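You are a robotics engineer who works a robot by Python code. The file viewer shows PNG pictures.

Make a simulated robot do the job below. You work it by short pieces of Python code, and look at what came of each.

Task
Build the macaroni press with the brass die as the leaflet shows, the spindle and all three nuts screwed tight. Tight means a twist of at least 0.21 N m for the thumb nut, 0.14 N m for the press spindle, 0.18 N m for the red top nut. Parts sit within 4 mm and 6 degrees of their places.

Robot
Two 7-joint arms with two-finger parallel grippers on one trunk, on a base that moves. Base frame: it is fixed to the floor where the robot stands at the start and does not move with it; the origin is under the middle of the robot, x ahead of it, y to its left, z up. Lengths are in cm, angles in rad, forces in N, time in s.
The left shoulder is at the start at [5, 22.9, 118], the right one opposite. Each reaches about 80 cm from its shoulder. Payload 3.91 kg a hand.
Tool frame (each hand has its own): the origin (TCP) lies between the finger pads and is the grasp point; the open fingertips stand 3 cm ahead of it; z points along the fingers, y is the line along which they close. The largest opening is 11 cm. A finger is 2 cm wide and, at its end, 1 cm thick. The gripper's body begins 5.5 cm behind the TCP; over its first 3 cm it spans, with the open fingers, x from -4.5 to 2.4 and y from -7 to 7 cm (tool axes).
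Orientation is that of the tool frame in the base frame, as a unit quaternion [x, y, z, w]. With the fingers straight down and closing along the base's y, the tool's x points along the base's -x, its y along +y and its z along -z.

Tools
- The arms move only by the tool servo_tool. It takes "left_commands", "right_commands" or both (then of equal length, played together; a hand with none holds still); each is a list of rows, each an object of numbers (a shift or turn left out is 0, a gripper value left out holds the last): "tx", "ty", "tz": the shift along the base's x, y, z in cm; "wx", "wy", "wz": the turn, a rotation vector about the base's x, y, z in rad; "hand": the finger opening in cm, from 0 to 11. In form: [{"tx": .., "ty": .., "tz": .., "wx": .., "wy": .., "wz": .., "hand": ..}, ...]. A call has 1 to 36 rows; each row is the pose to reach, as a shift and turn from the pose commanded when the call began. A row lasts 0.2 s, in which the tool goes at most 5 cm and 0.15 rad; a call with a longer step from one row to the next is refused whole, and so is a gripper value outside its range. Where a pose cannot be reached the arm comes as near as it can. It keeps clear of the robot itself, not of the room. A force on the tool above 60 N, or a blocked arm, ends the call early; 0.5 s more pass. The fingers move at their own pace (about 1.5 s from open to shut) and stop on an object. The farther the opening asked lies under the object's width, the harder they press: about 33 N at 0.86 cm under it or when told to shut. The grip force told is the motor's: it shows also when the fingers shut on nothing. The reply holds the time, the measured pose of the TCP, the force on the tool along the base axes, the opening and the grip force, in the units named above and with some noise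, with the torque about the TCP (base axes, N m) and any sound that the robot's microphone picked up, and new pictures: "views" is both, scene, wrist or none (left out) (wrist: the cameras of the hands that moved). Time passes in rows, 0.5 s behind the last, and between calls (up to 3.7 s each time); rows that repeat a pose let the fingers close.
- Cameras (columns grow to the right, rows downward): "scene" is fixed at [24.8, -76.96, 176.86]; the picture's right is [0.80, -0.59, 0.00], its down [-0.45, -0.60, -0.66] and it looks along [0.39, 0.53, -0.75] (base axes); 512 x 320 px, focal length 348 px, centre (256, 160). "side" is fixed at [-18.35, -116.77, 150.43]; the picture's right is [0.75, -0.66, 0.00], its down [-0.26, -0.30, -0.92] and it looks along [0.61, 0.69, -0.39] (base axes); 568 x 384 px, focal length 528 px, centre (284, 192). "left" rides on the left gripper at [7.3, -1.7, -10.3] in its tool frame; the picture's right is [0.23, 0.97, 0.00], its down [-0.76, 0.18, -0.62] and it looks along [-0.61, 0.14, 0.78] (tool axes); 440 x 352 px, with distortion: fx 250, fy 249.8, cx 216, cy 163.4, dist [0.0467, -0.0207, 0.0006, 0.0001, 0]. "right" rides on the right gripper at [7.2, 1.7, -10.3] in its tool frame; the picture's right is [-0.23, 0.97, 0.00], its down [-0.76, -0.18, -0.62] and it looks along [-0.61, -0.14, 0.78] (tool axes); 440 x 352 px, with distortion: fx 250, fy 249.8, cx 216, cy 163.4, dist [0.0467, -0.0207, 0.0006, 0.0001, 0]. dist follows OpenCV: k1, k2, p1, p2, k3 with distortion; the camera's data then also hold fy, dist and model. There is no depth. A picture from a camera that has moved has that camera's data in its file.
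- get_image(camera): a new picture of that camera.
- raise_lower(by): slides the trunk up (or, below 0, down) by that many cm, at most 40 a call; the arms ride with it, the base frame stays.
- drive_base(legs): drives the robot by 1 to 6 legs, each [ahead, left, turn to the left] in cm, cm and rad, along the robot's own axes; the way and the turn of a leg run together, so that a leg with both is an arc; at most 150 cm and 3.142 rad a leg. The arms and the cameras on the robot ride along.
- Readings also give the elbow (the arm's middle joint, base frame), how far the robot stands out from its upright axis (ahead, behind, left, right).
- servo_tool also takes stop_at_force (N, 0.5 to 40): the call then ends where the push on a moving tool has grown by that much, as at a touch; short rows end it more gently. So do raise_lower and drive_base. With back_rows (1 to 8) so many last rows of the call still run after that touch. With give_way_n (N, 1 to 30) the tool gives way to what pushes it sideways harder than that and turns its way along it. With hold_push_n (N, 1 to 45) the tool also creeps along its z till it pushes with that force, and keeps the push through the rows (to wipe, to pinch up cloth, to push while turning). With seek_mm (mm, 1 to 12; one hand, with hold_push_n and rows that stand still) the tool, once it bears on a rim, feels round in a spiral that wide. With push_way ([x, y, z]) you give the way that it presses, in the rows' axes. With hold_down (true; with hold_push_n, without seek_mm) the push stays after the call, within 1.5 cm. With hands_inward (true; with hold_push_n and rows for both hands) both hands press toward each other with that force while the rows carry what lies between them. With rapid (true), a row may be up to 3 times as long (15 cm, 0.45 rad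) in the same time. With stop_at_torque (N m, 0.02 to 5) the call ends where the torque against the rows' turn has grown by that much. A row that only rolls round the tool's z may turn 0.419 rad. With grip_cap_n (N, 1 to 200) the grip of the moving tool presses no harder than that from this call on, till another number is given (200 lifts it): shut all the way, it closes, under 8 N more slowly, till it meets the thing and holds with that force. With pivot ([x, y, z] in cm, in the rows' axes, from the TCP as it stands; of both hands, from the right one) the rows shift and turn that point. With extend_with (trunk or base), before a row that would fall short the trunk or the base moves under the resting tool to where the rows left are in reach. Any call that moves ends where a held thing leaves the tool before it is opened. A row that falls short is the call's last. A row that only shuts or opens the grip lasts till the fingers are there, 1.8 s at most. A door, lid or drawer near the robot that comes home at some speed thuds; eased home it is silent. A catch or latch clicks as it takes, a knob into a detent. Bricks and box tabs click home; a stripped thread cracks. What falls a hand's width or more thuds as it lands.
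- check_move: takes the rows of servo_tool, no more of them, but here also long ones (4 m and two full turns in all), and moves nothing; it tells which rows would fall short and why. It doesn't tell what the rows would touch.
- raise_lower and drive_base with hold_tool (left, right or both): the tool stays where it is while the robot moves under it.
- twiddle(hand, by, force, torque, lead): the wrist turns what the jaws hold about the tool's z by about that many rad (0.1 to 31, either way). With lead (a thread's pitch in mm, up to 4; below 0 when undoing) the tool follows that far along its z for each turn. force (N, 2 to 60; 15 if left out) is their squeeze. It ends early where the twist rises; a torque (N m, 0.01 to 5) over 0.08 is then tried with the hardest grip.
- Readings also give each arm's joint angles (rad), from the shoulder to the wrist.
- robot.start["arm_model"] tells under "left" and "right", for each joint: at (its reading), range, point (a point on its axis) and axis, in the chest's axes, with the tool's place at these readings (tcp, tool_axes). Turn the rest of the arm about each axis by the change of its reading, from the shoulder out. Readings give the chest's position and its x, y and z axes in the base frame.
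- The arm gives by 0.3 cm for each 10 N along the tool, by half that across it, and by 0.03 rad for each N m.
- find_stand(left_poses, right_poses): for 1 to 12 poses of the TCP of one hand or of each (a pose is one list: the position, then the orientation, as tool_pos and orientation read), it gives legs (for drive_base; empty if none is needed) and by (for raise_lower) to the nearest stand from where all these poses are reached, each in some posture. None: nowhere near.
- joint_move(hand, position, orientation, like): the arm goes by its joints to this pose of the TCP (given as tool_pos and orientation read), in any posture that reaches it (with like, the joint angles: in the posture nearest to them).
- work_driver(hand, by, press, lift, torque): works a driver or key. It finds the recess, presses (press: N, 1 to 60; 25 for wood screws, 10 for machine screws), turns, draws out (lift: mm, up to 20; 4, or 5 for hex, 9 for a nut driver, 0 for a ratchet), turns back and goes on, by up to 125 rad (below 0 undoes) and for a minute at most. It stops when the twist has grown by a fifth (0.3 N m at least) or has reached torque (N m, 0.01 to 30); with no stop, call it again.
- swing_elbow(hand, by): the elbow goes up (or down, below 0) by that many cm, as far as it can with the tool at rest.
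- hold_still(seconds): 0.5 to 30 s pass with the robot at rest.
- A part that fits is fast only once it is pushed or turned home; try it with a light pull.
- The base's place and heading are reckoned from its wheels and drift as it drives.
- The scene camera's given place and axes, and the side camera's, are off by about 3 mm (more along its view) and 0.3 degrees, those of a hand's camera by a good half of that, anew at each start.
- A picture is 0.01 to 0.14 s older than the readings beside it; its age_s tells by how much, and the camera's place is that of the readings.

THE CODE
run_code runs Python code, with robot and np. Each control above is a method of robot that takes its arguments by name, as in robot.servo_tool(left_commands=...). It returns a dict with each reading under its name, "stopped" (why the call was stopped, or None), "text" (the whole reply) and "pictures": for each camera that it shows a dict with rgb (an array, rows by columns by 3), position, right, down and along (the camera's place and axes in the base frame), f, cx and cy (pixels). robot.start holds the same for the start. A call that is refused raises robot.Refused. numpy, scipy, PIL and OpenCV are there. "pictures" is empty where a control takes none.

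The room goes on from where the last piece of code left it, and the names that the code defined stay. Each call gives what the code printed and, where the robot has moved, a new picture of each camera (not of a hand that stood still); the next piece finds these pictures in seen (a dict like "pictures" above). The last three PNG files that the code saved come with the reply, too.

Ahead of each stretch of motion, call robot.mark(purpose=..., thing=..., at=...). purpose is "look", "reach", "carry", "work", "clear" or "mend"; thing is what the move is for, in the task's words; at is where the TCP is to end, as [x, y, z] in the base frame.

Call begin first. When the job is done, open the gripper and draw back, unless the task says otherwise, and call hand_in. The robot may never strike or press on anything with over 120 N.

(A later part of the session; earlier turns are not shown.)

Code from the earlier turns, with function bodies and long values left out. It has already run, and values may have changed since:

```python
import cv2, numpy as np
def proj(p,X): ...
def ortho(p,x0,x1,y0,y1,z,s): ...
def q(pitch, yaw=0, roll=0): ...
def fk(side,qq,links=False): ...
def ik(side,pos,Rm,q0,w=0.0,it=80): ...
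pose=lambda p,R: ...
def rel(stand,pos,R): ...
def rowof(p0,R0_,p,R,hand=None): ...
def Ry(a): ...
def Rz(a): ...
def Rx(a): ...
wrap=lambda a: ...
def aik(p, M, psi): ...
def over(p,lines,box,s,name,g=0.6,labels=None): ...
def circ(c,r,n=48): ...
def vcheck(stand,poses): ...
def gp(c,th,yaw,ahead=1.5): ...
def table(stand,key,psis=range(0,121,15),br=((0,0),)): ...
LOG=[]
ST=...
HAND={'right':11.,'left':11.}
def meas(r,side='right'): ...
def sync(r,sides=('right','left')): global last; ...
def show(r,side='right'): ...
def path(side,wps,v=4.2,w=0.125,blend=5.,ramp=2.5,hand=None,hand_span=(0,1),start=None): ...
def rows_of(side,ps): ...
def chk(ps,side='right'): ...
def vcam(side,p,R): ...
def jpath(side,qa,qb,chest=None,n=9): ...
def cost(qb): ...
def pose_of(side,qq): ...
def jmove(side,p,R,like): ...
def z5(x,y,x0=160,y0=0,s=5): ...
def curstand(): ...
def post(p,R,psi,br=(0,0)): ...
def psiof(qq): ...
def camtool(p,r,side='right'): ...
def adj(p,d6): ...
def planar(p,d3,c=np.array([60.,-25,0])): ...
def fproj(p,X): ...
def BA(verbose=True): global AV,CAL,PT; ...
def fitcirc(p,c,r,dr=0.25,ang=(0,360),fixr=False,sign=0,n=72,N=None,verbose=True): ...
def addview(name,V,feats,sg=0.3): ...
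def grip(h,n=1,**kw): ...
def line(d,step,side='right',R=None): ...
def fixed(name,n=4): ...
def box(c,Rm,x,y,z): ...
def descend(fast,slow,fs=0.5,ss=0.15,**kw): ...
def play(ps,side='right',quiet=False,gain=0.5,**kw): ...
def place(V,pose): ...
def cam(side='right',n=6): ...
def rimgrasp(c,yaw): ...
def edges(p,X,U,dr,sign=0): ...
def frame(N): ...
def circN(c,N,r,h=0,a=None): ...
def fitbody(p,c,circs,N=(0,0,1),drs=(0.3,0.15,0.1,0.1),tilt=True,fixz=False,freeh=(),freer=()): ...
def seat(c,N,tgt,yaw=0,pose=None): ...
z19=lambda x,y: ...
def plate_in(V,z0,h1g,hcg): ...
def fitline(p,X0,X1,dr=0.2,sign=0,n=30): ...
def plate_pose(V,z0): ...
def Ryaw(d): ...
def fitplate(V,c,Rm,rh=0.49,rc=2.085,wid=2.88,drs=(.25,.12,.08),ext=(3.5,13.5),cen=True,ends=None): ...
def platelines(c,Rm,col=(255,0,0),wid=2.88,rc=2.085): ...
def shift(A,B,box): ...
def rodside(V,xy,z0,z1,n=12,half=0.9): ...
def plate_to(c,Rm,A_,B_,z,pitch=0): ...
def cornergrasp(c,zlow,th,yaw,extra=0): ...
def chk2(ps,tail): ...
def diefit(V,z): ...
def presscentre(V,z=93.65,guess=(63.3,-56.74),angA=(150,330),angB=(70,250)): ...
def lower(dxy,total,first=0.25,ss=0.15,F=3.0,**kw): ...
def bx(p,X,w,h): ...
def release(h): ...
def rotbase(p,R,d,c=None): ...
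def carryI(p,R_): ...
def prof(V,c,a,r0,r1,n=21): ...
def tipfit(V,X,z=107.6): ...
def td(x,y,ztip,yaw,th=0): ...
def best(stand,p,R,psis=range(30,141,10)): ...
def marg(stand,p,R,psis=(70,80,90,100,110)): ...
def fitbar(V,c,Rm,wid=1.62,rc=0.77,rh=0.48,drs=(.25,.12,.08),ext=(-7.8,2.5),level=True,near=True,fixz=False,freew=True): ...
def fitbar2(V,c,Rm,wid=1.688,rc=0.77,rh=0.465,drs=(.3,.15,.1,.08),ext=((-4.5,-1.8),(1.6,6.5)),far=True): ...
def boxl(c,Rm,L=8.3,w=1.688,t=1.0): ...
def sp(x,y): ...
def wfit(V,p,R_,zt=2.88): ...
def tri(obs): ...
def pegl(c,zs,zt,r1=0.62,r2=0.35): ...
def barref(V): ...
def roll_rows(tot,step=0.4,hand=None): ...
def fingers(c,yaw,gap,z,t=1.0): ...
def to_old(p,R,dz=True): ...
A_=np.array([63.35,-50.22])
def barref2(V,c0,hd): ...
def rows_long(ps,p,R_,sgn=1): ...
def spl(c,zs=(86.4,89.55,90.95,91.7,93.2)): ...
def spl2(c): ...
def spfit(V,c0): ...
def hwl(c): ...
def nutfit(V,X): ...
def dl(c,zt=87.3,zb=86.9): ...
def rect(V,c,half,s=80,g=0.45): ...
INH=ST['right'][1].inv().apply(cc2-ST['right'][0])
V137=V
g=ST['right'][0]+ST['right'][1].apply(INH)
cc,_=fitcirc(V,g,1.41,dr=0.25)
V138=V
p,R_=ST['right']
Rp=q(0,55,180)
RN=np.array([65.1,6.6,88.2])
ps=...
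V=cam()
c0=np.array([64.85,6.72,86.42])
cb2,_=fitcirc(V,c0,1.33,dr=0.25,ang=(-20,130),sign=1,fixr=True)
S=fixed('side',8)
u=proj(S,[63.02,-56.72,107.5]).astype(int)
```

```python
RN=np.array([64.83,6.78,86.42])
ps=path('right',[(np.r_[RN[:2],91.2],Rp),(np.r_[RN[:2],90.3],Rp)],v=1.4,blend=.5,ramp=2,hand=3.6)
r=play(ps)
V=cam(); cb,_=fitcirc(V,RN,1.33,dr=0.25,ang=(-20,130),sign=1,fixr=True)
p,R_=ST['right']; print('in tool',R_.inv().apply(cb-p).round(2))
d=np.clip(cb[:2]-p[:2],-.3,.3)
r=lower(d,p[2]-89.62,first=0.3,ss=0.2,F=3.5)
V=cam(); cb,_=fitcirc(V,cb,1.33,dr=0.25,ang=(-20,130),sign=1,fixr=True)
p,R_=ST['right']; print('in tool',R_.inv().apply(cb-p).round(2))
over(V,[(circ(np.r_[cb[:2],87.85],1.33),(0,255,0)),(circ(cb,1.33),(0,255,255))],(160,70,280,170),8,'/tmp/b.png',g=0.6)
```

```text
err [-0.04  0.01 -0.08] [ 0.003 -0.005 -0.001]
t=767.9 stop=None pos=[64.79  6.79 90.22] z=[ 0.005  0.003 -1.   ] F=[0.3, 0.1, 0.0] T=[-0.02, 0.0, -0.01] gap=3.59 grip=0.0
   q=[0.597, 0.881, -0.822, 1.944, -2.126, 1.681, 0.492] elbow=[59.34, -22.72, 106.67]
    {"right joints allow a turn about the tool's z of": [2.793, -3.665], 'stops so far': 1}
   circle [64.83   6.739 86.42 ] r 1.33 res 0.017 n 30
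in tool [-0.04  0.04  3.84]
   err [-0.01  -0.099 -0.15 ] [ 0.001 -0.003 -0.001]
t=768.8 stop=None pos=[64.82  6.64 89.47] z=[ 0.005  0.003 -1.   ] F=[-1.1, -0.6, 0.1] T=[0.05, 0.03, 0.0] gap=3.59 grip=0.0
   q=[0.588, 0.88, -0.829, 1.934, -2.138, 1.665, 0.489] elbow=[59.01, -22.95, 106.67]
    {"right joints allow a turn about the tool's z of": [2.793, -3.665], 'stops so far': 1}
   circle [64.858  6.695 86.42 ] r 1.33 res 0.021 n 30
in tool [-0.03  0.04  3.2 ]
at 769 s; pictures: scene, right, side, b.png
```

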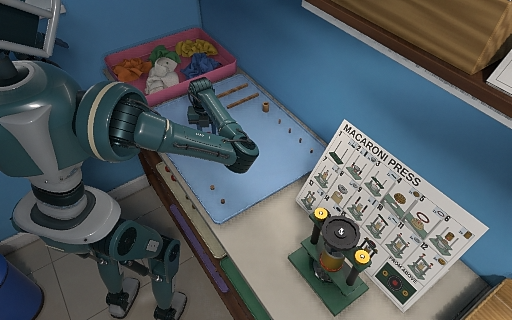

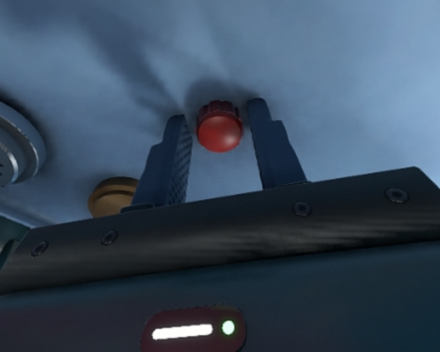

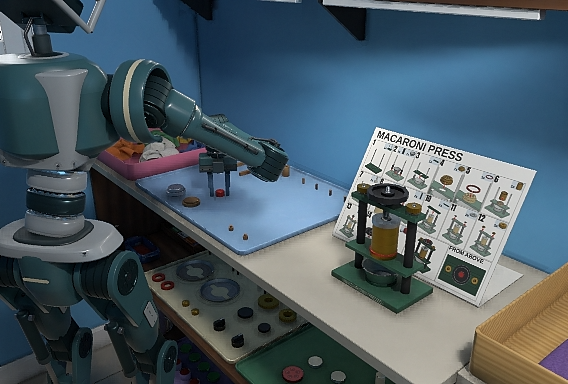

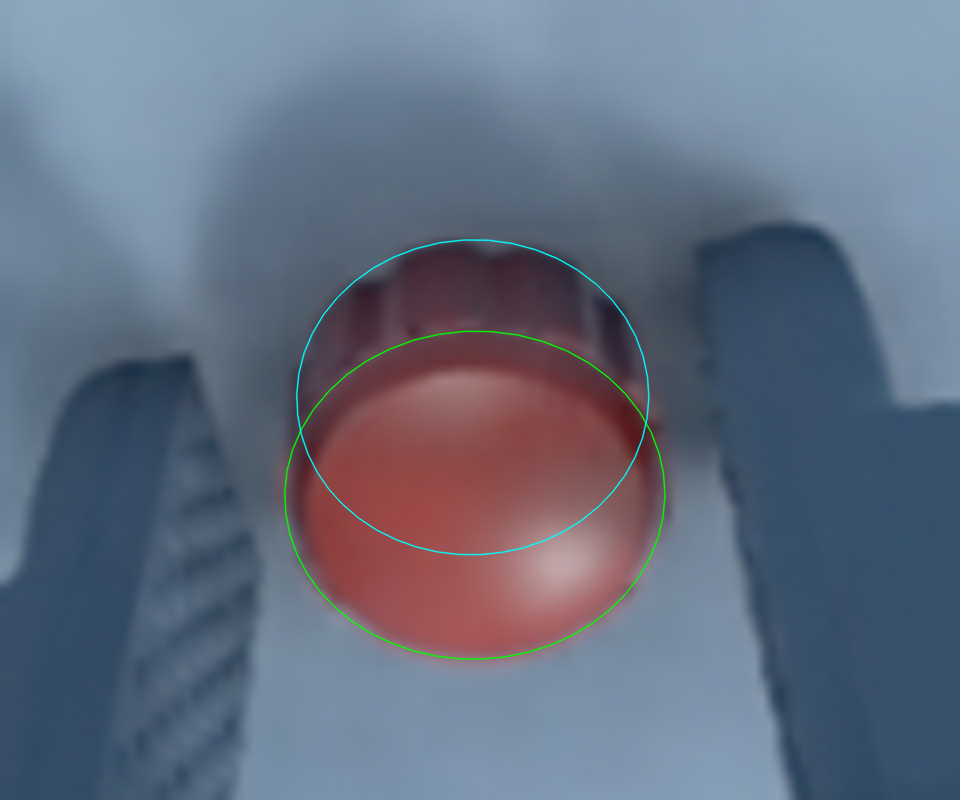

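```python
r=grip(1.8,grip_cap_n=17)
V=cam(); V140=V
cb,_=fitcirc(V,cb,1.33,dr=0.25,ang=(-5,115),sign=1,fixr=True)
p,R_=ST['right']; NB=R_.inv().apply(cb-p); print('bottom in tool',NB.round(2))
ct,_=fitcirc(V,np.r_[cb[:2],87.85],1.3,dr=0.25,ang=(175,295),fixr=True); NT=R_.inv().apply(ct-p); print('top in tool',NT.round(2))
over(V,[(circ(ct,1.33),(0,255,0)),(circ(cb,1.33),(0,255,255))],(160,70,280,170),8,'/tmp/b.png',g=0.6)
# stub place from the picture taken after the wheel was let go
for vv in (V137,V138):
    st_,rr=fitcirc(vv,np.array([63.1,-56.72,109.25]),0.31,dr=0.16,sign=-1,ang=(130,340))
    hb,rr=fitcirc(vv,np.array([63.2,-56.65,108.2]),0.7,dr=0.16,sign=1,ang=(-50,160))
    print('   nutA',nutfit(vv,A_).round(3))
```

```text
t=769.8 stop=None pos=[64.81  6.64 89.47] z=[ 0.005  0.003 -1.   ] F=[-0.3, 0.0, 0.7] T=[-0.01, 0.0, 0.0] gap=2.55 grip=16.5
   q=[0.588, 0.88, -0.829, 1.934, -2.138, 1.665, 0.489] elbow=[59.01, -22.95, 106.67]
    {"right joints allow a turn about the tool's z of": [2.793, -3.665], 'stops so far': 1}
   circle [64.799  6.733 86.42 ] r 1.33 res 0.025 n 24
bottom in tool [-0.03 -0.03  3.2 ]
   circle [64.798  6.694 87.85 ] r 1.3 res 0.009 n 24
top in tool [-0.06 -0.    1.77]
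   circle [ 63.099 -56.755 109.25 ] r 0.294 res 0.005 n 42
   circle [ 63.162 -56.694 108.2  ] r 0.724 res 0.006 n 42
   nutA [ 63.353 -50.168 107.2  ]
   circle [ 63.1   -56.757 109.25 ] r 0.295 res 0.005 n 42
   circle [ 63.165 -56.697 108.2  ] r 0.721 res 0.006 n 42
   nutA [ 63.354 -50.172 107.2  ]
at 770 s; pictures: scene, right, side, b.png
```

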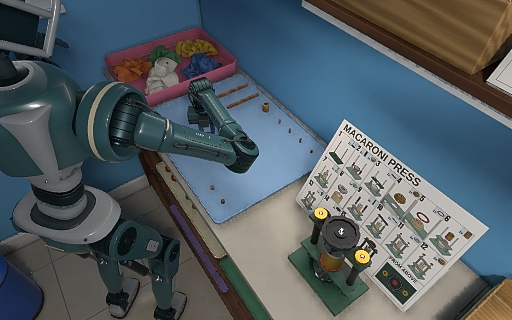

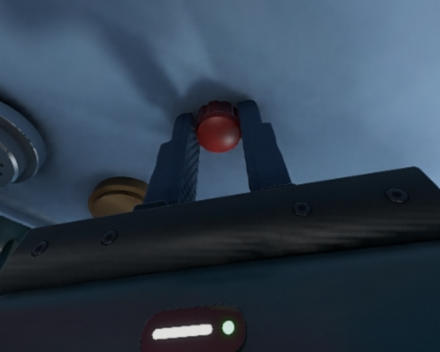

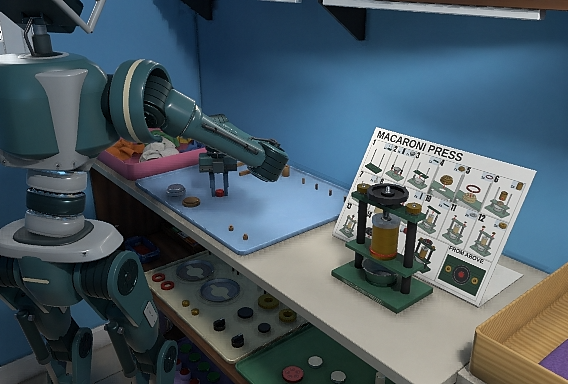

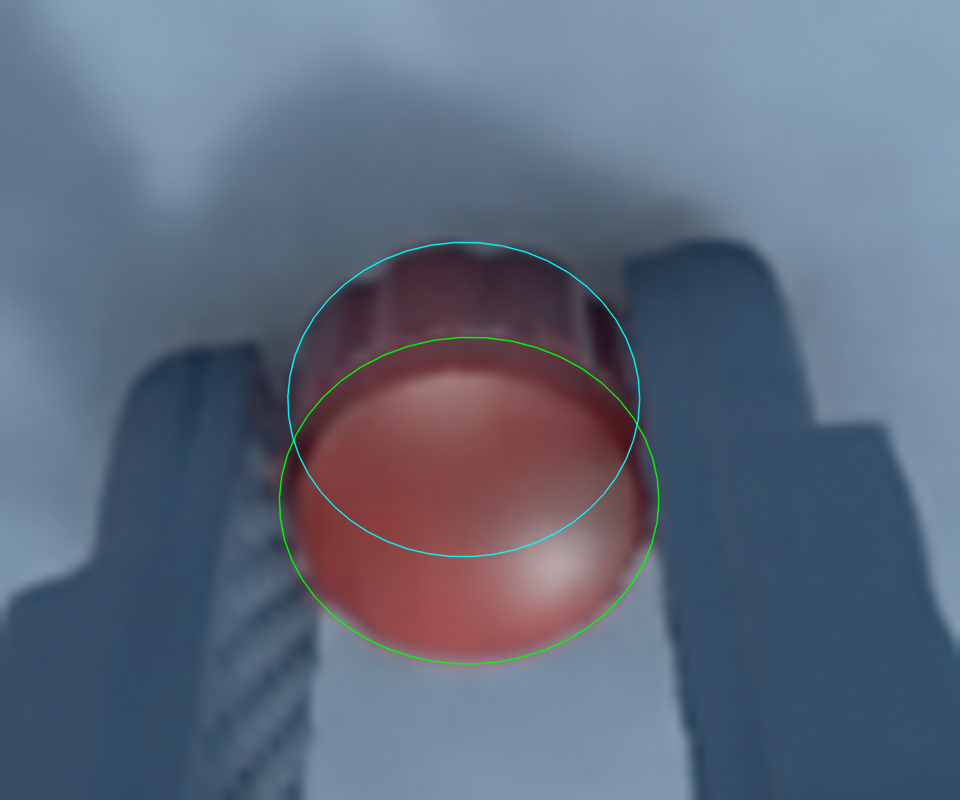

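```python
robot.mark(purpose="carry",thing="red top nut",at=[63.08,-56.72,112.2])
p,R_=ST['right']
T=np.array([63.08,-56.70])
ps=path('right',[(np.r_[p[:2],94.5],Rp),(np.array([64.5,-12,97.]),Rp),(np.array([63.3,-38,117.]),Rp),(np.r_[T,117.3],Rp),(np.r_[T,116.1],Rp)],v=3.0,blend=[2.5,8.,8.,1.2],ramp=3)
print(len(ps),chk2(ps,[(np.r_[T,111.4],Rp)]))
r=play(ps)
V=cam(); V141=V
if r['stopped'] is None:
    p,R_=ST['right']
    ct,_=fitcirc(V,p+R_.apply(NT),1.3,dr=0.25,ang=(175,295),fixr=True); print('top in tool',R_.inv().apply(ct-p).round(2))
    cb,_=fitcirc(V,p+R_.apply(NB),1.33,dr=0.25,ang=(-5,115),fixr=True); print('bottom in tool',R_.inv().apply(cb-p).round(2))
    na=nutfit(V,A_); sg=np.r_[na[:2]-[63.354,-50.17]+[63.1,-56.756],109.25]; print('nutA',na.round(3),'-> stub',sg.round(3))
    over(V,[(circ(ct,1.33),(0,255,0)),(circ(cb,1.33),(0,255,255)),(circ(sg,0.3),(255,0,0))],(160,50,280,170),8,'/tmp/a.png',g=0.7)
```

```text
28 every row is in reach
   err [ 0.06  0.09 -0.17] [-0.003  0.001 -0.002]
t=775.8 stop=None pos=[ 63.14 -56.61 115.93] z=[-0.001 -0.003 -1.   ] F=[0.3, 0.1, -0.3] T=[0.0, 0.03, -0.01] gap=2.55 grip=16.4
   q=[1.016, 2.302, -1.295, 1.129, -1.183, 1.588, -1.428] elbow=[37.14, -41.41, 133.87]
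    {"right joints allow a turn about the tool's z of": [5.411, -1.571], 'stops so far': 1}
   circle [ 63.051 -56.692 114.245] r 1.3 res 0.009 n 24
top in tool [-0.06 -0.03  1.77]
   circle [ 63.069 -56.686 112.815] r 1.33 res 0.027 n 24
bottom in tool [-0.04 -0.02  3.2 ]
nutA [ 63.275 -50.205 107.2  ] -> stub [ 63.021 -56.791 109.25 ]
at 776 s; pictures: scene, right, side, a.png
```

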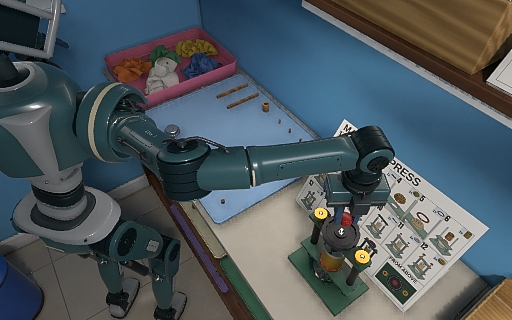

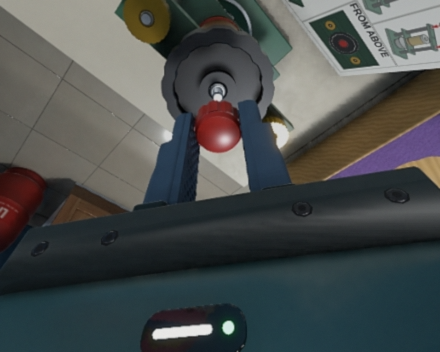

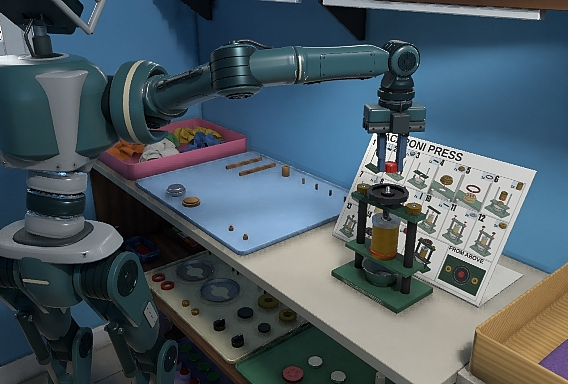

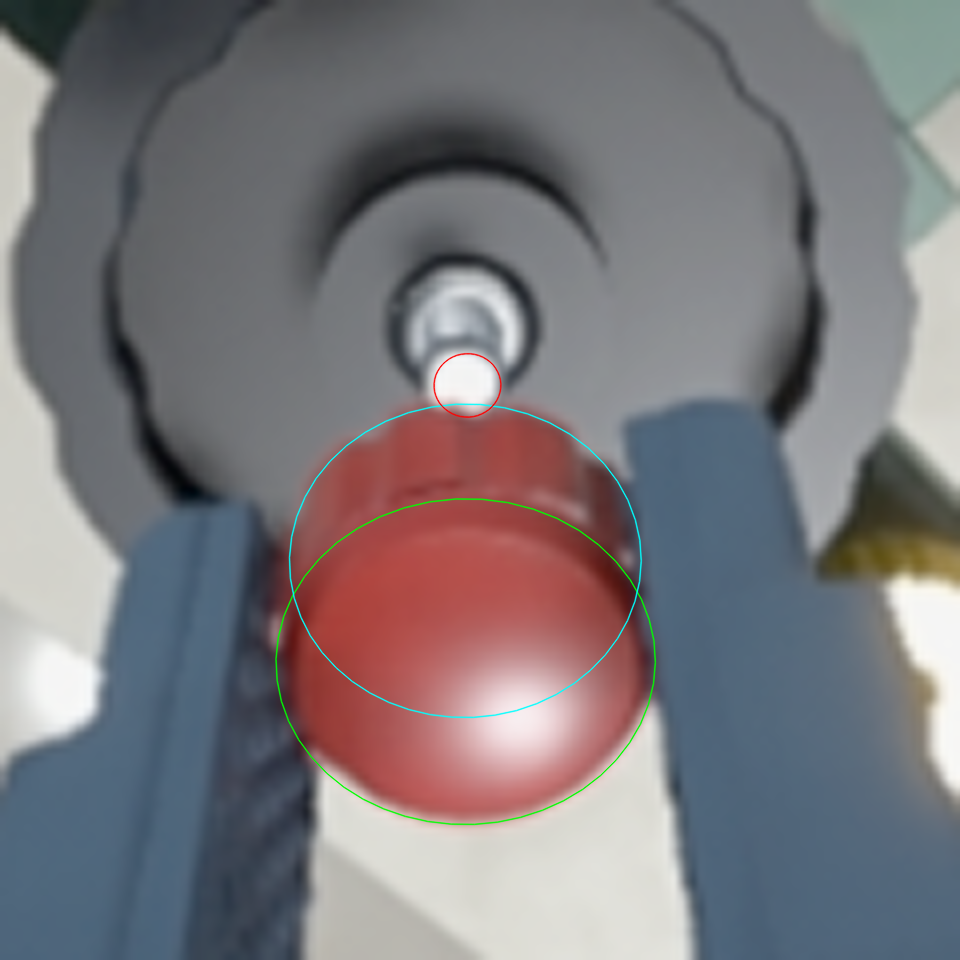

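```python
def hubfit(V,X): 
    c,_=fitcirc(V,np.r_[X[:2],108.2],1.40,dr=0.2,ang=(5,105),fixr=True,sign=-1,verbose=False); return c
h141=hubfit(V141,sg); h138=hubfit(V138,[63.16,-56.7]); print('hub141',h141.round(3),'hub138',h138.round(3),'-> stub',(h141[:2]-h138[:2]+[63.1,-56.756]).round(3))
p,R_=ST['right']
ps=path('right',[(np.r_[p[:2]+[-0.05,-0.09],112.95],Rp)],v=1.3,ramp=2)
r=play(ps)
V=cam(); V142=V
p,R_=ST['right']
cb=p+R_.apply([-0.04,-0.02,3.2])
na=nutfit(V,A_); sg=np.r_[na[:2]-[63.354,-50.17]+[63.1,-56.756],109.25]; hh=hubfit(V,sg)
print('nut bottom',cb.round(3),'stub by nutA',sg.round(3),'by hub',(hh[:2]-h138[:2]+[63.1,-56.756]).round(3))
over(V,[(circ(hh,1.4),(0,255,0)),(circ(cb,1.33),(0,255,255)),(circ(sg,0.3),(255,0,0))],(160,50,280,170),8,'/tmp/a.png',g=0.7)
```

```text
hub141 [ 63.088 -56.698 108.2  ] hub138 [ 63.176 -56.699 108.2  ] -> stub [ 63.011 -56.754]
   err [-0.15  -0.065  0.1  ] [-0.001  0.002 -0.004]
t=777.1 stop=None pos=[ 62.91 -56.81 113.05] z=[-0.002 -0.001 -1.   ] F=[0.3, 0.1, -0.8] T=[0.01, -0.02, 0.0] gap=2.55 grip=16.0
   q=[1.065, 2.297, -1.379, 1.162, -1.194, 1.524, -1.419] elbow=[36.79, -41.92, 132.82]
    {"right joints allow a turn about the tool's z of": [5.411, -1.571], 'stops so far': 1}
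nut bottom [ 62.943 -56.8   109.8  ] stub by nutA [ 63.073 -56.699 109.25 ] by hub [ 63.066 -56.676]
at 777 s; pictures: scene, right, side, a.png
```

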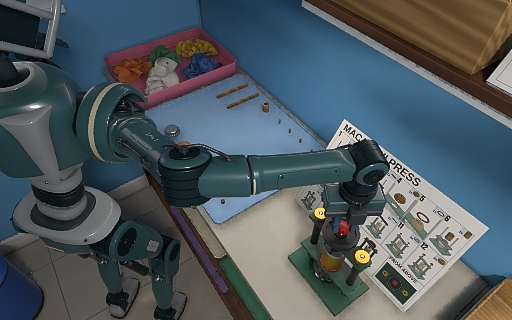

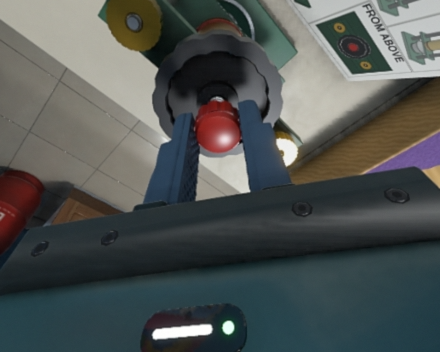

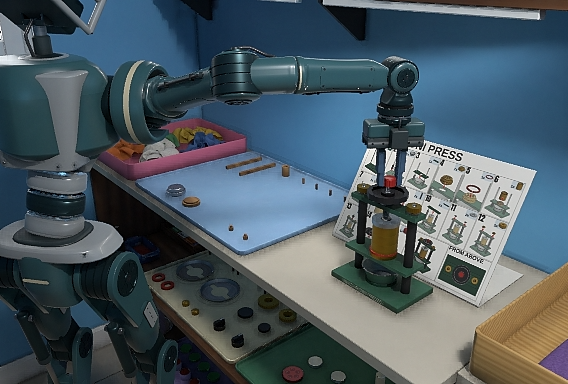

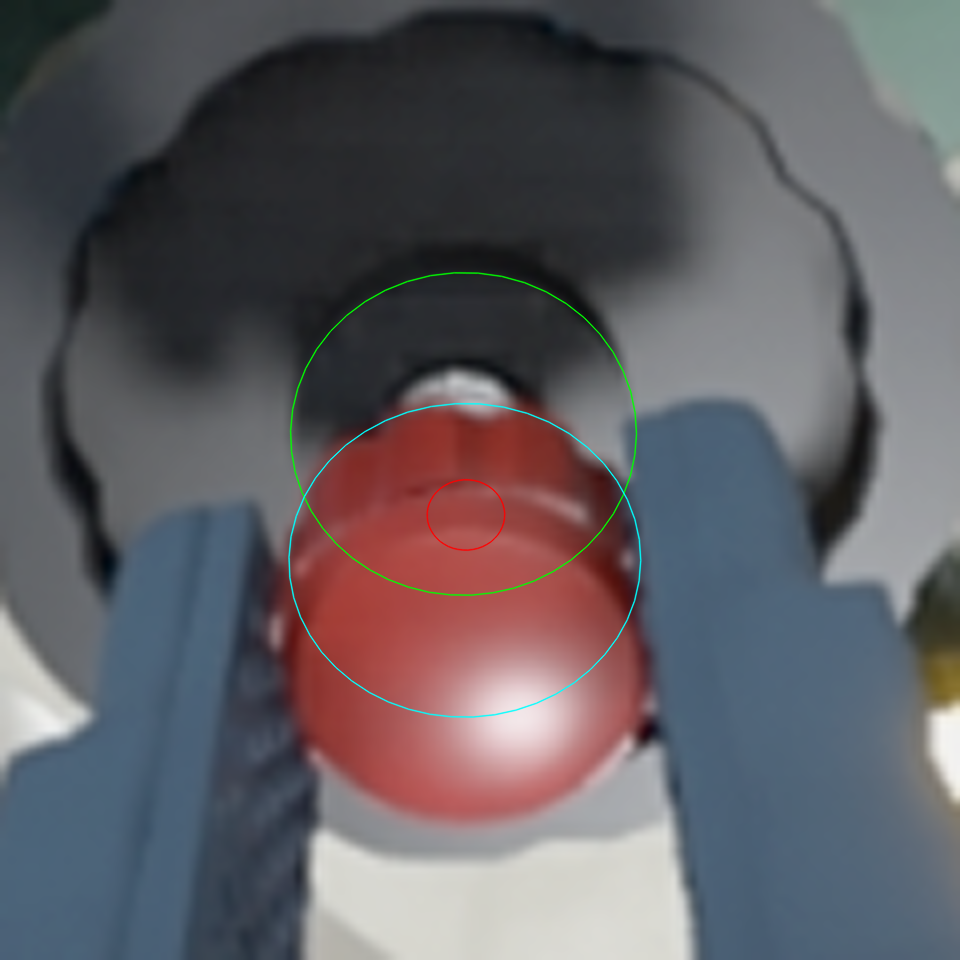

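```python
r=lower([0.10,0.09],1.45,first=0.2,ss=0.14,F=3.5)
V=cam(); V143=V
p,R_=ST['right']
ct,_=fitcirc(V,p+R_.apply(NT),1.3,dr=0.25,ang=(175,295),fixr=True); print('top in tool',R_.inv().apply(ct-p).round(2))
cb=p+R_.apply([-0.04,-0.02,3.2])
na=nutfit(V,A_); sg=np.r_[na[:2]-[63.354,-50.17]+[63.1,-56.756],109.25]; hh=hubfit(V,sg)
print('nut bottom',cb.round(3),'stub by nutA',sg.round(3),'by hub',(hh[:2]-h138[:2]+[63.1,-56.756]).round(3))
over(V,[(circ(hh,1.4),(0,255,0)),(circ(cb,1.33),(0,255,255)),(circ(sg,0.3),(255,0,0))],(160,50,280,170),8,'/tmp/a.png',g=0.7)
S=fixed('side',8); u=proj(S,[63.02,-56.72,108.5]).astype(int)
over(S,[],(u[0]-40,u[1]-30,u[0]+40,u[1]+30),11,'/tmp/b.png',g=0.7)
```

```text
t=779.9 stop=stopped in row 10 (right hand): the force on the tool changed by as much as was asked; the commanded pose now lies on the row's line, as far along as the tool got pos=[ 63.06 -56.64 111.76] z=[-0.001 -0.003 -1.   ] F=[-2.1, 2.9, 0.2] T=[0.08, -0.02, 0.03] gap=2.55 grip=15.2
   q=[1.08, 2.288, -1.412, 1.176, -1.196, 1.497, -1.412] elbow=[37.06, -41.92, 132.23]
    {"right joints allow a turn about the tool's z of": [5.411, -1.571], 'stops so far': 1, 'stopped in row 10 (right hand)': "the force on the tool changed by as much as was asked; the commanded pose now lies on the row's line, as far along as the tool got"}
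   circle [ 63.002 -56.736 109.99 ] r 1.3 res 0.009 n 24
top in tool [-0.11  0.01  1.77]
nut bottom [ 63.018 -56.67  108.56 ] stub by nutA [ 63.005 -56.755 109.25 ] by hub [ 62.799 -56.853]
at 780 s; pictures: scene, right, side, a.png, b.png
```

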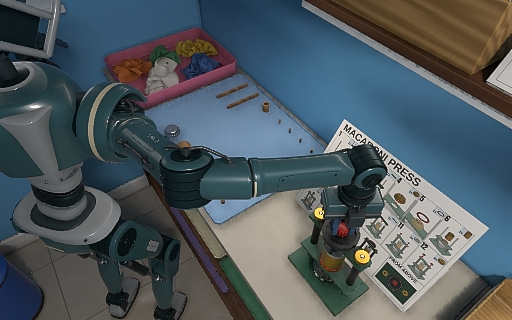

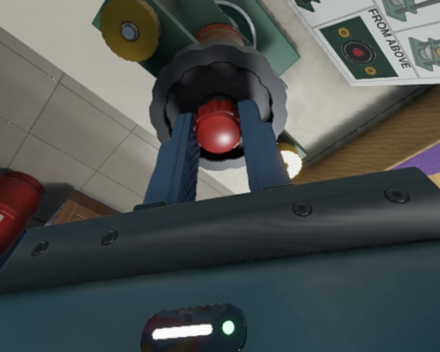

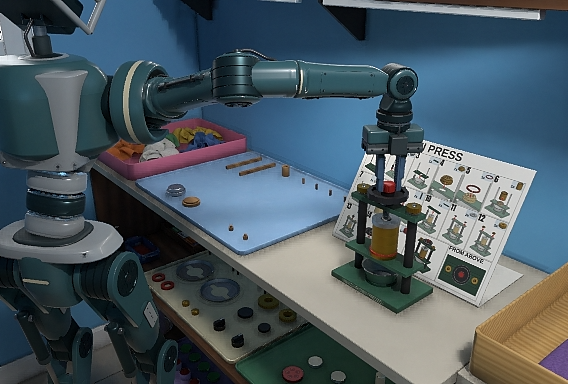

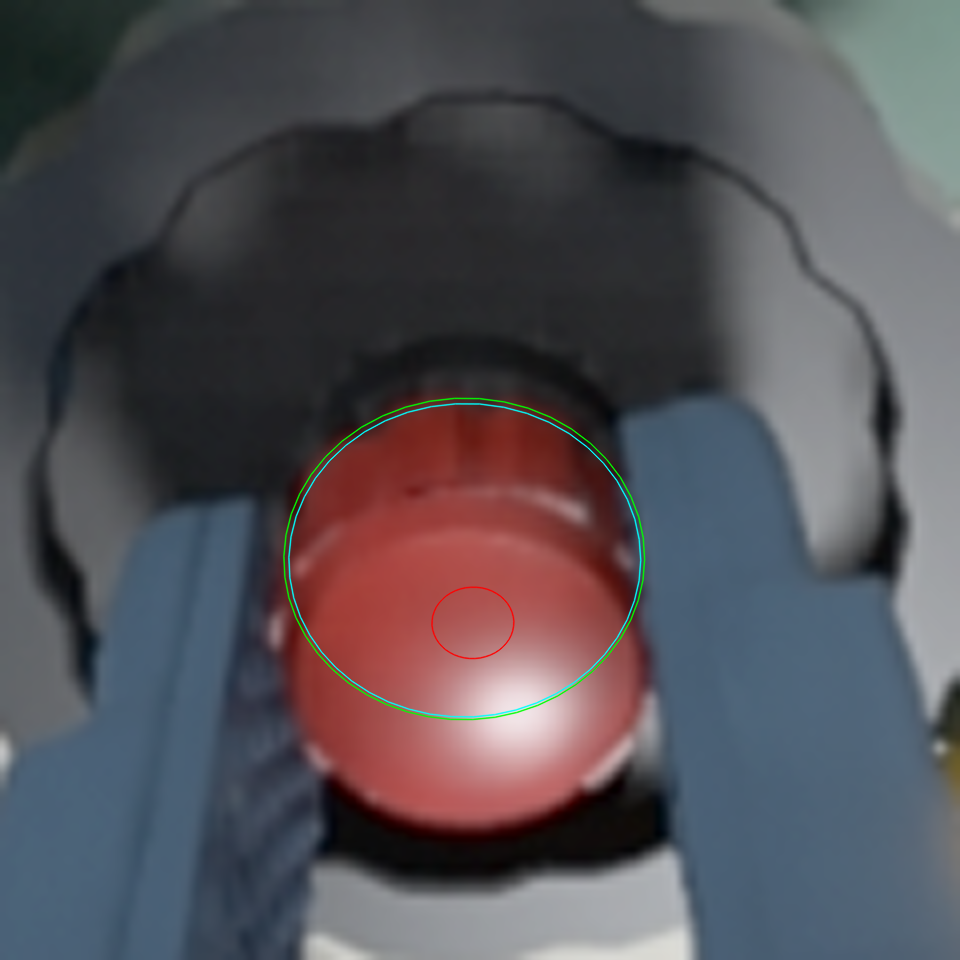

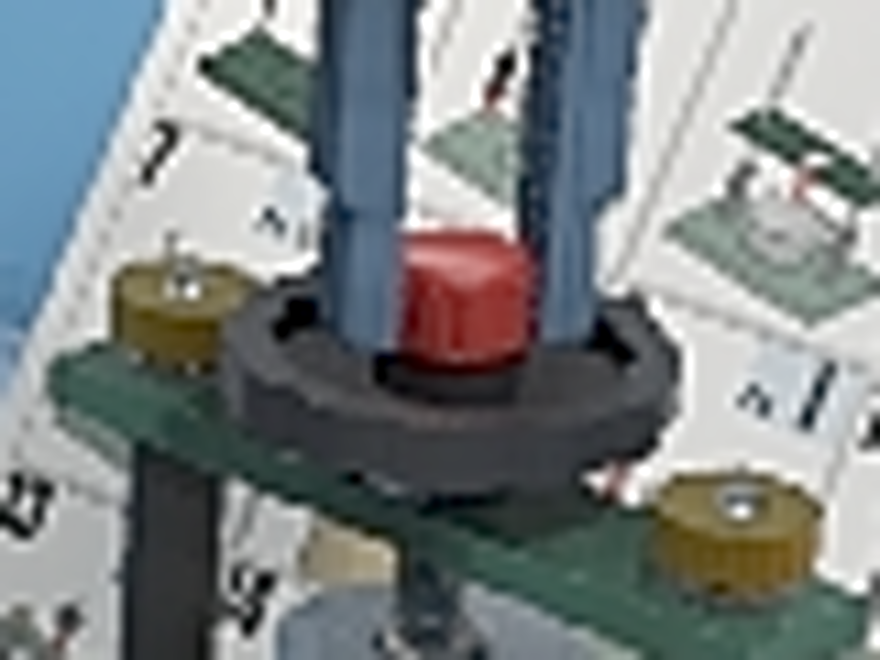

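```python
for r_ in LOG:
    ex={k:v for k,v in r_.items() if k not in ('stopped','text','time_s','pictures','trunk travel left (down, up)','robot x, y, heading','stands out','chest position','chest axes','stops so far') and not k.startswith('left') and not k.startswith('right')}
    if 'twiddle' in r_['text'] or 'rolled' in r_['text']:
        print(r_['time_s'], r_['right_tool_pos'], r_['right_finger_gap'], r_['stopped'], ex)
```

```text
377.8 [63.36, -50.15, 109.72] 4.46 None {'fingers rolled': 6.301, 'strokes': 4}
437.3 [63.4, -50.02, 109.45] 4.44 None {'fingers rolled': 19.373, 'strokes': 7}
470.9 [63.42, -50.05, 109.33] 4.52 the twist at the wrist rose to the torque asked for {'fingers rolled': 6.562, 'strokes': 4}
559.2 [62.72, -63.37, 109.46] 4.5 None {'fingers rolled': 18.797, 'strokes': 7}
608.2 [62.81, -63.16, 109.31] 4.53 the twist at the wrist rose to the torque asked for {'fingers rolled': 9.041, 'strokes': 6}
670.7 [62.96, -56.73, 110.07] 4.81 None {'fingers rolled': 12.601, 'strokes': 5}
727.7 [63.01, -56.66, 109.07] 4.81 the twist at the wrist rose to the torque asked for {'fingers rolled': 12.287, 'strokes': 7}
at 780 s; pictures: none, as the robot has not moved
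```

```python
robot.mark(purpose="work",thing="red top nut",at=[63.02,-56.66,111.6])
r=grip(3.3,grip_cap_n=200)
V=cam(); p,R_=ST['right']
ct,_=fitcirc(V,p+R_.apply(NT),1.3,dr=0.25,ang=(175,295),fixr=True); off=R_.inv().apply(ct-p); print('top in tool',off.round(2))
d=R_.apply([off[0]+0.03,off[1],0])[:2]; d=np.clip(d,-.15,.15); print(d)
r=play([(p+np.r_[d,0.25],Rp,None)])
V=cam(); V144=V; p,R_=ST['right']
ct,_=fitcirc(V,np.r_[ct[:2],ct[2]],1.3,dr=0.25,ang=(175,295),fixr=True); print('top in tool',R_.inv().apply(ct-p).round(2))
over(V,[(circ(ct,1.3),(0,255,0))],(160,50,280,170),8,'/tmp/a.png',g=0.7)
```

```text
t=780.5 stop=None pos=[ 63.15 -56.7  111.8 ] z=[ 0.  0. -1.] F=[1.0, 0.1, 0.3] T=[-0.02, -0.04, 0.01] gap=3.27 grip=0.0
   q=[1.08, 2.286, -1.41, 1.171, -1.196, 1.497, -1.414] elbow=[37.32, -41.97, 131.92]
    {"right joints allow a turn about the tool's z of": [5.411, -1.571], 'stops so far': 1}
   circle [ 62.897 -56.662 109.99 ] r 1.3 res 0.013 n 24
top in tool [-0.11 -0.12  1.77]
[-0.145  0.008]
   err [ 0.105  0.032 -0.15 ] [-0.003  0.001 -0.002]
t=781.0 stop=None pos=[ 63.02 -56.6  111.86] z=[-0.001 -0.003 -1.   ] F=[0.5, -0.1, -1.0] T=[0.01, -0.03, -0.02] gap=3.27 grip=0.0
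   q=[1.079, 2.293, -1.408, 1.178, -1.194, 1.499, -1.412] elbow=[36.89, -41.78, 132.42]
    {"right joints allow a turn about the tool's z of": [5.411, -1.571], 'stops so far': 1}
   circle [ 62.941 -56.709 109.99 ] r 1.3 res 0.012 n 24
top in tool [-0.09  0.03  1.94]
at 781 s; pictures: scene, right, side, a.png
```

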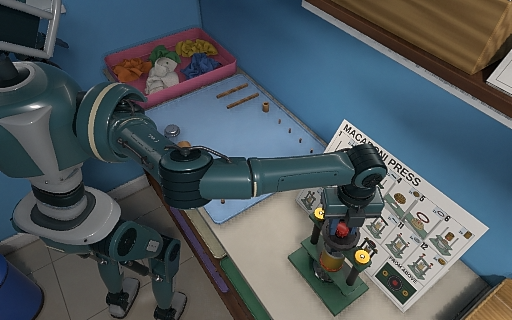

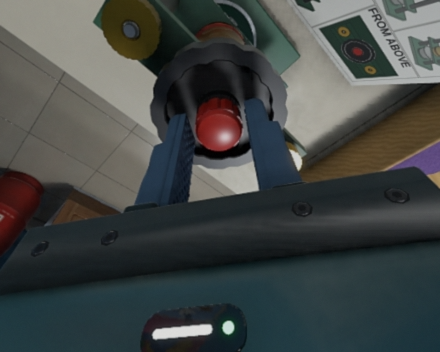

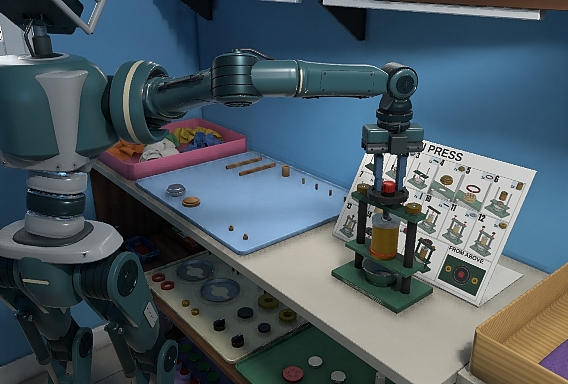

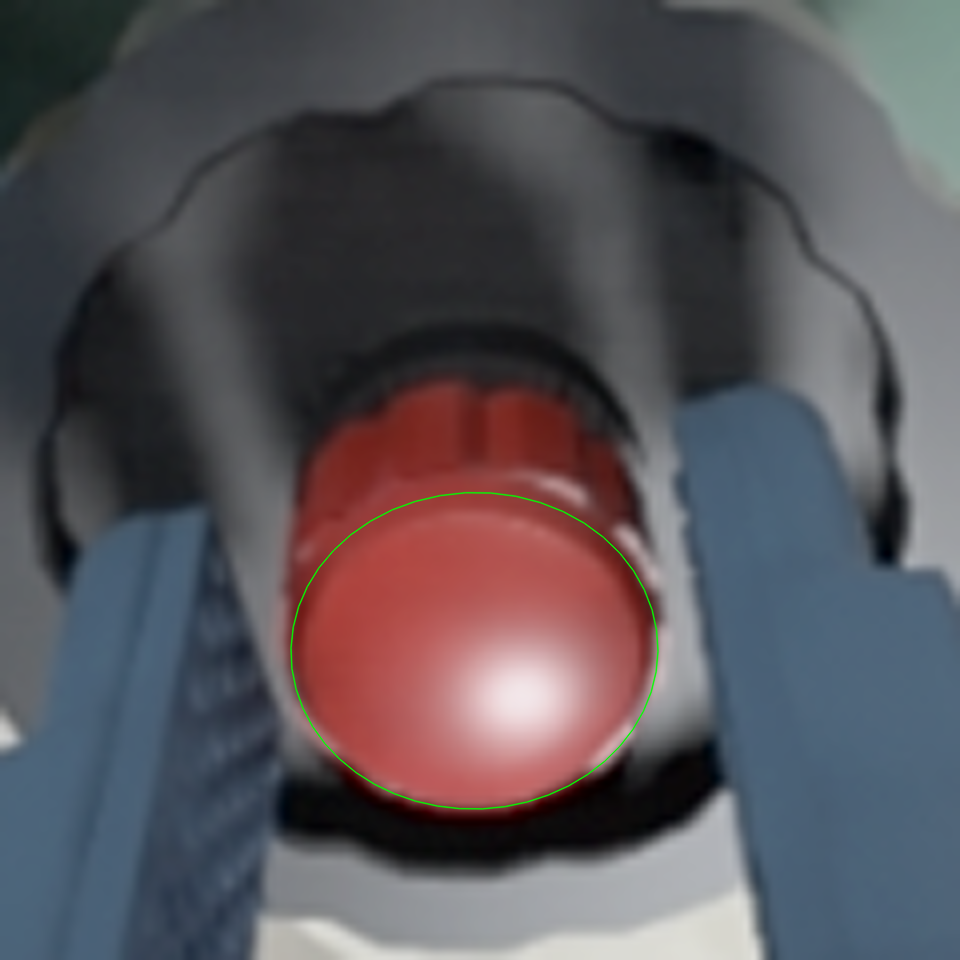

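```python
r=robot.twiddle(hand='right',by=18.8,force=15,torque=0.26,lead=1.25)
sync(r,('right',)); HAND['right']=r['right_finger_gap']; show(r)
V=cam(); V145=V
over(V,[],(130,30,310,190),5,'/tmp/a.png',g=0.7)
S=fixed('side',8); u=proj(S,[63.02,-56.72,108.5]).astype(int)
over(S,[],(u[0]-40,u[1]-30,u[0]+40,u[1]+30),11,'/tmp/b.png',g=0.7)
```

```text
t=840.3 stop=None pos=[ 63.04 -56.71 111.57] z=[ 0.001  0.014 -1.   ] F=[-0.9, -0.4, -0.1] T=[0.0, 0.01, -0.02] gap=4.11 grip=0.0
   q=[0.229, 2.299, -1.677, 1.164, -0.154, 1.138, 1.216] elbow=[46.28, -34.44, 141.6]
    {'stops so far': 1, 'fingers rolled': 18.797, 'strokes': 7}
at 840 s; pictures: scene, right, side, a.png, b.png
```

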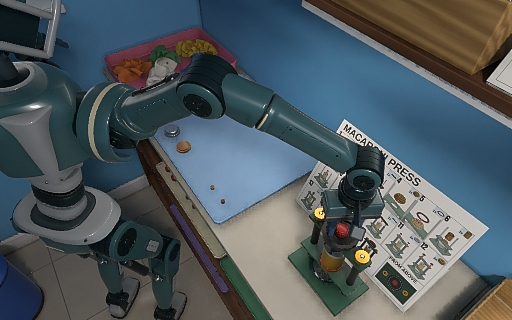

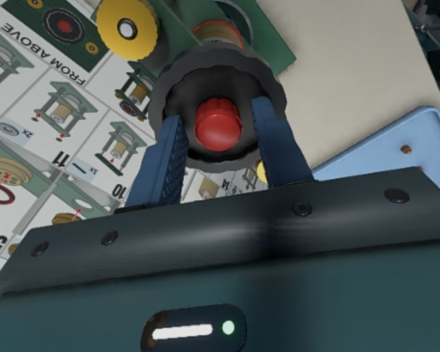

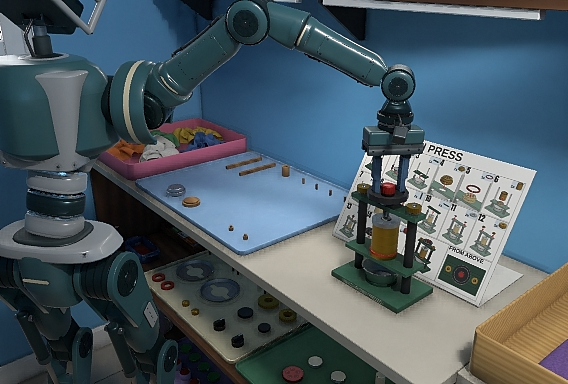

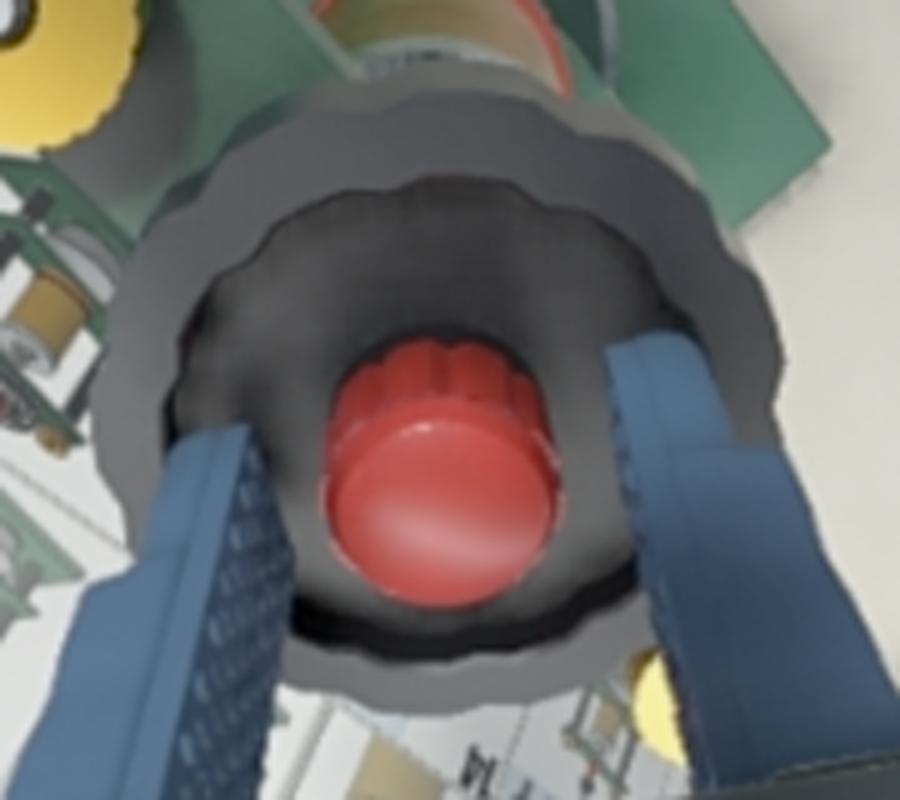

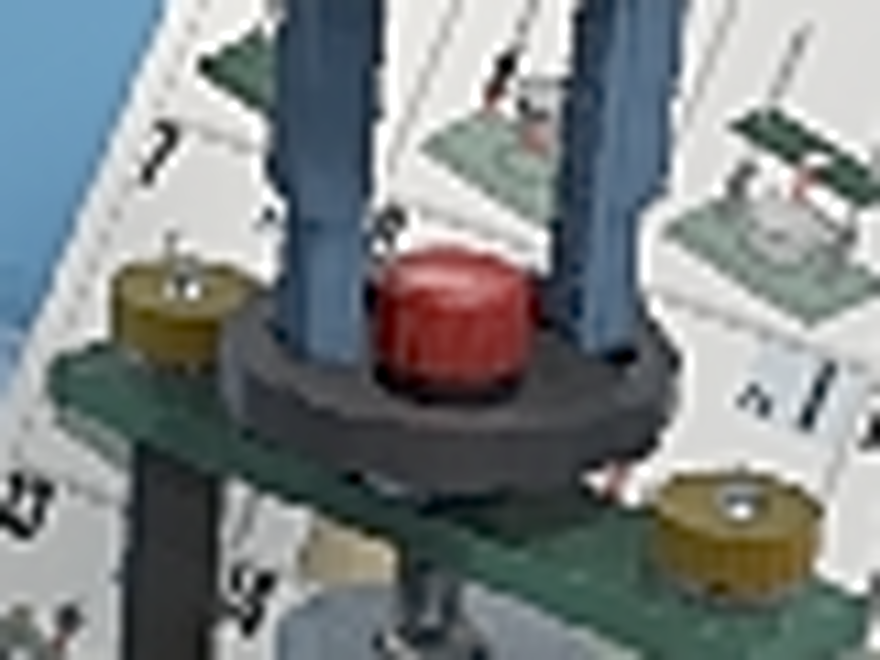

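```python
r=robot.twiddle(hand='right',by=9.4,force=15,torque=0.26,lead=1.25)
sync(r,('right',)); HAND['right']=r['right_finger_gap']; show(r)
V=cam(); V146=V
over(V,[],(130,30,310,190),5,'/tmp/a.png',g=0.7)
S=fixed('side',8); u=proj(S,[63.02,-56.72,108.5]).astype(int)
over(S,[],(u[0]-40,u[1]-30,u[0]+40,u[1]+30),11,'/tmp/b.png',g=0.7)
```

```text
t=852.9 stop=the twist at the wrist rose to the torque asked for pos=[ 63.08 -56.67 111.56] z=[ 0.001  0.013 -1.   ] F=[0.0, -0.2, 0.3] T=[0.0, -0.02, 0.0] gap=4.07 grip=0.2
   q=[0.127, 2.292, -1.705, 1.166, -0.019, 1.129, 1.587] elbow=[48.18, -33.35, 141.85]
    {'stops so far': 1, 'fingers rolled': 0.297, 'strokes': 2}
at 853 s; pictures: scene, right, side, a.png, b.png
```

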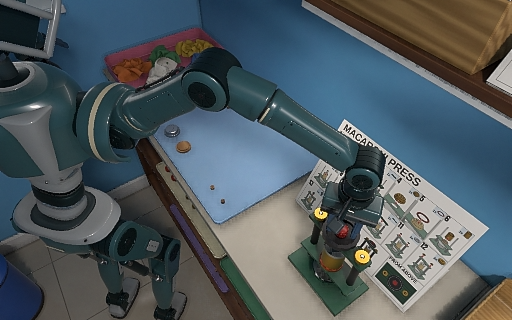

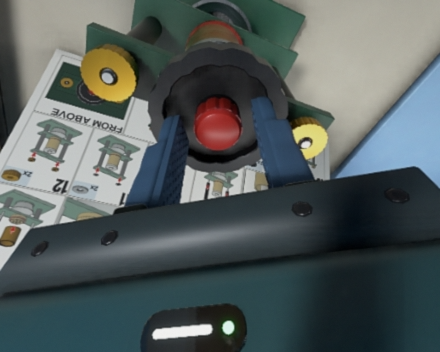

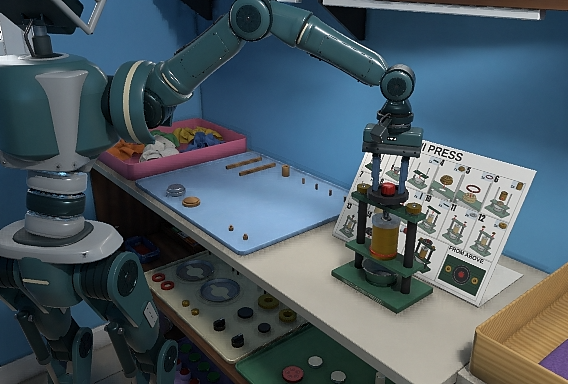

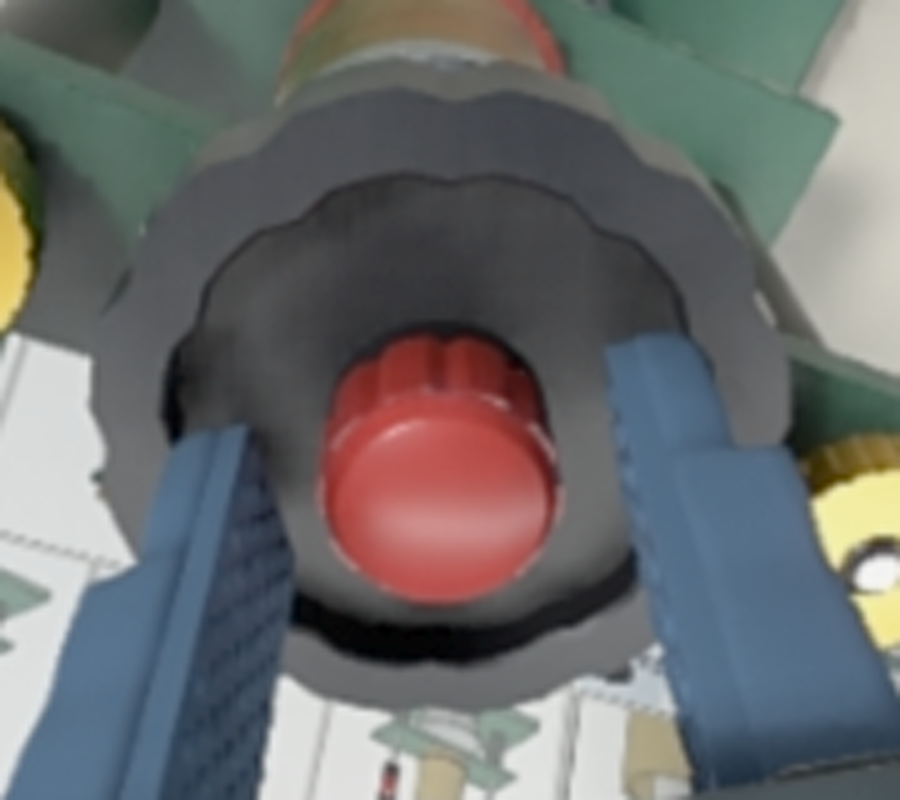

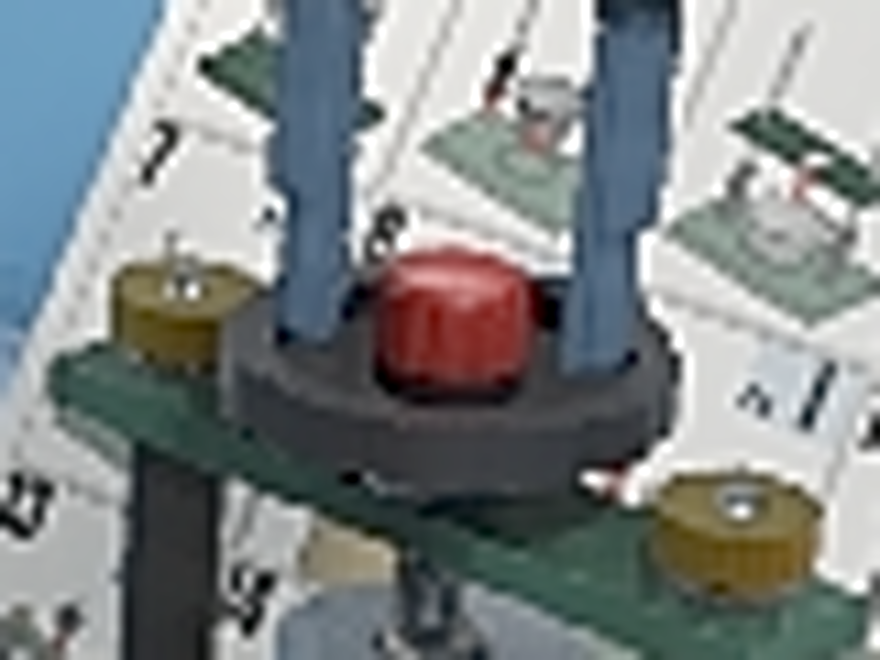

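```python
p,R_=ST['right']
end=np.array([56.,-38.,120.])
robot.mark(purpose="clear",thing="macaroni press",at=[float(x) for x in end])
ps=path('right',[(np.r_[p[:2],118.],R_),(end,R_)],v=3.5,blend=[3.0],ramp=3,hand=9.0,hand_span=(0.35,1.0))
print(len(ps),chk2(ps,[]))
r=play(ps)
S=fixed('side',10); Sc=fixed('scene',10)
u=proj(S,[63.02,-56.72,98]).astype(int)
over(S,[],(u[0]-70,u[1]-75,u[0]+110,u[1]+70),6,'/tmp/a.png',g=0.7)
u=proj(Sc,[63.02,-56.72,98]).astype(int)
over(Sc,[],(u[0]-60,u[1]-70,u[0]+110,min(320,u[1]+65)),6,'/tmp/b.png',g=0.7)
V=cam(); V147=V; over(V,[],(0,0,440,352),2,'/tmp/c.png',g=0.7)
```

```text
11 every row is in reach
   err [ 0.06  0.04 -0.23] [-0.001 -0.004 -0.   ]
t=857.1 stop=None pos=[ 56.06 -37.96 119.77] z=[ 0.005  0.012 -1.   ] F=[0.5, 0.6, -0.6] T=[0.01, 0.03, -0.01] gap=9.0 grip=0.0
   q=[1.323, 2.56, -1.037, 1.983, -1.199, 1.831, 2.768] elbow=[27.54, -41.38, 130.24]
    {"right joints allow a turn about the tool's z of": [0.175, -5.76], 'stops so far': 1}
at 857 s; pictures: scene, right, side, a.png, b.png, c.png
```

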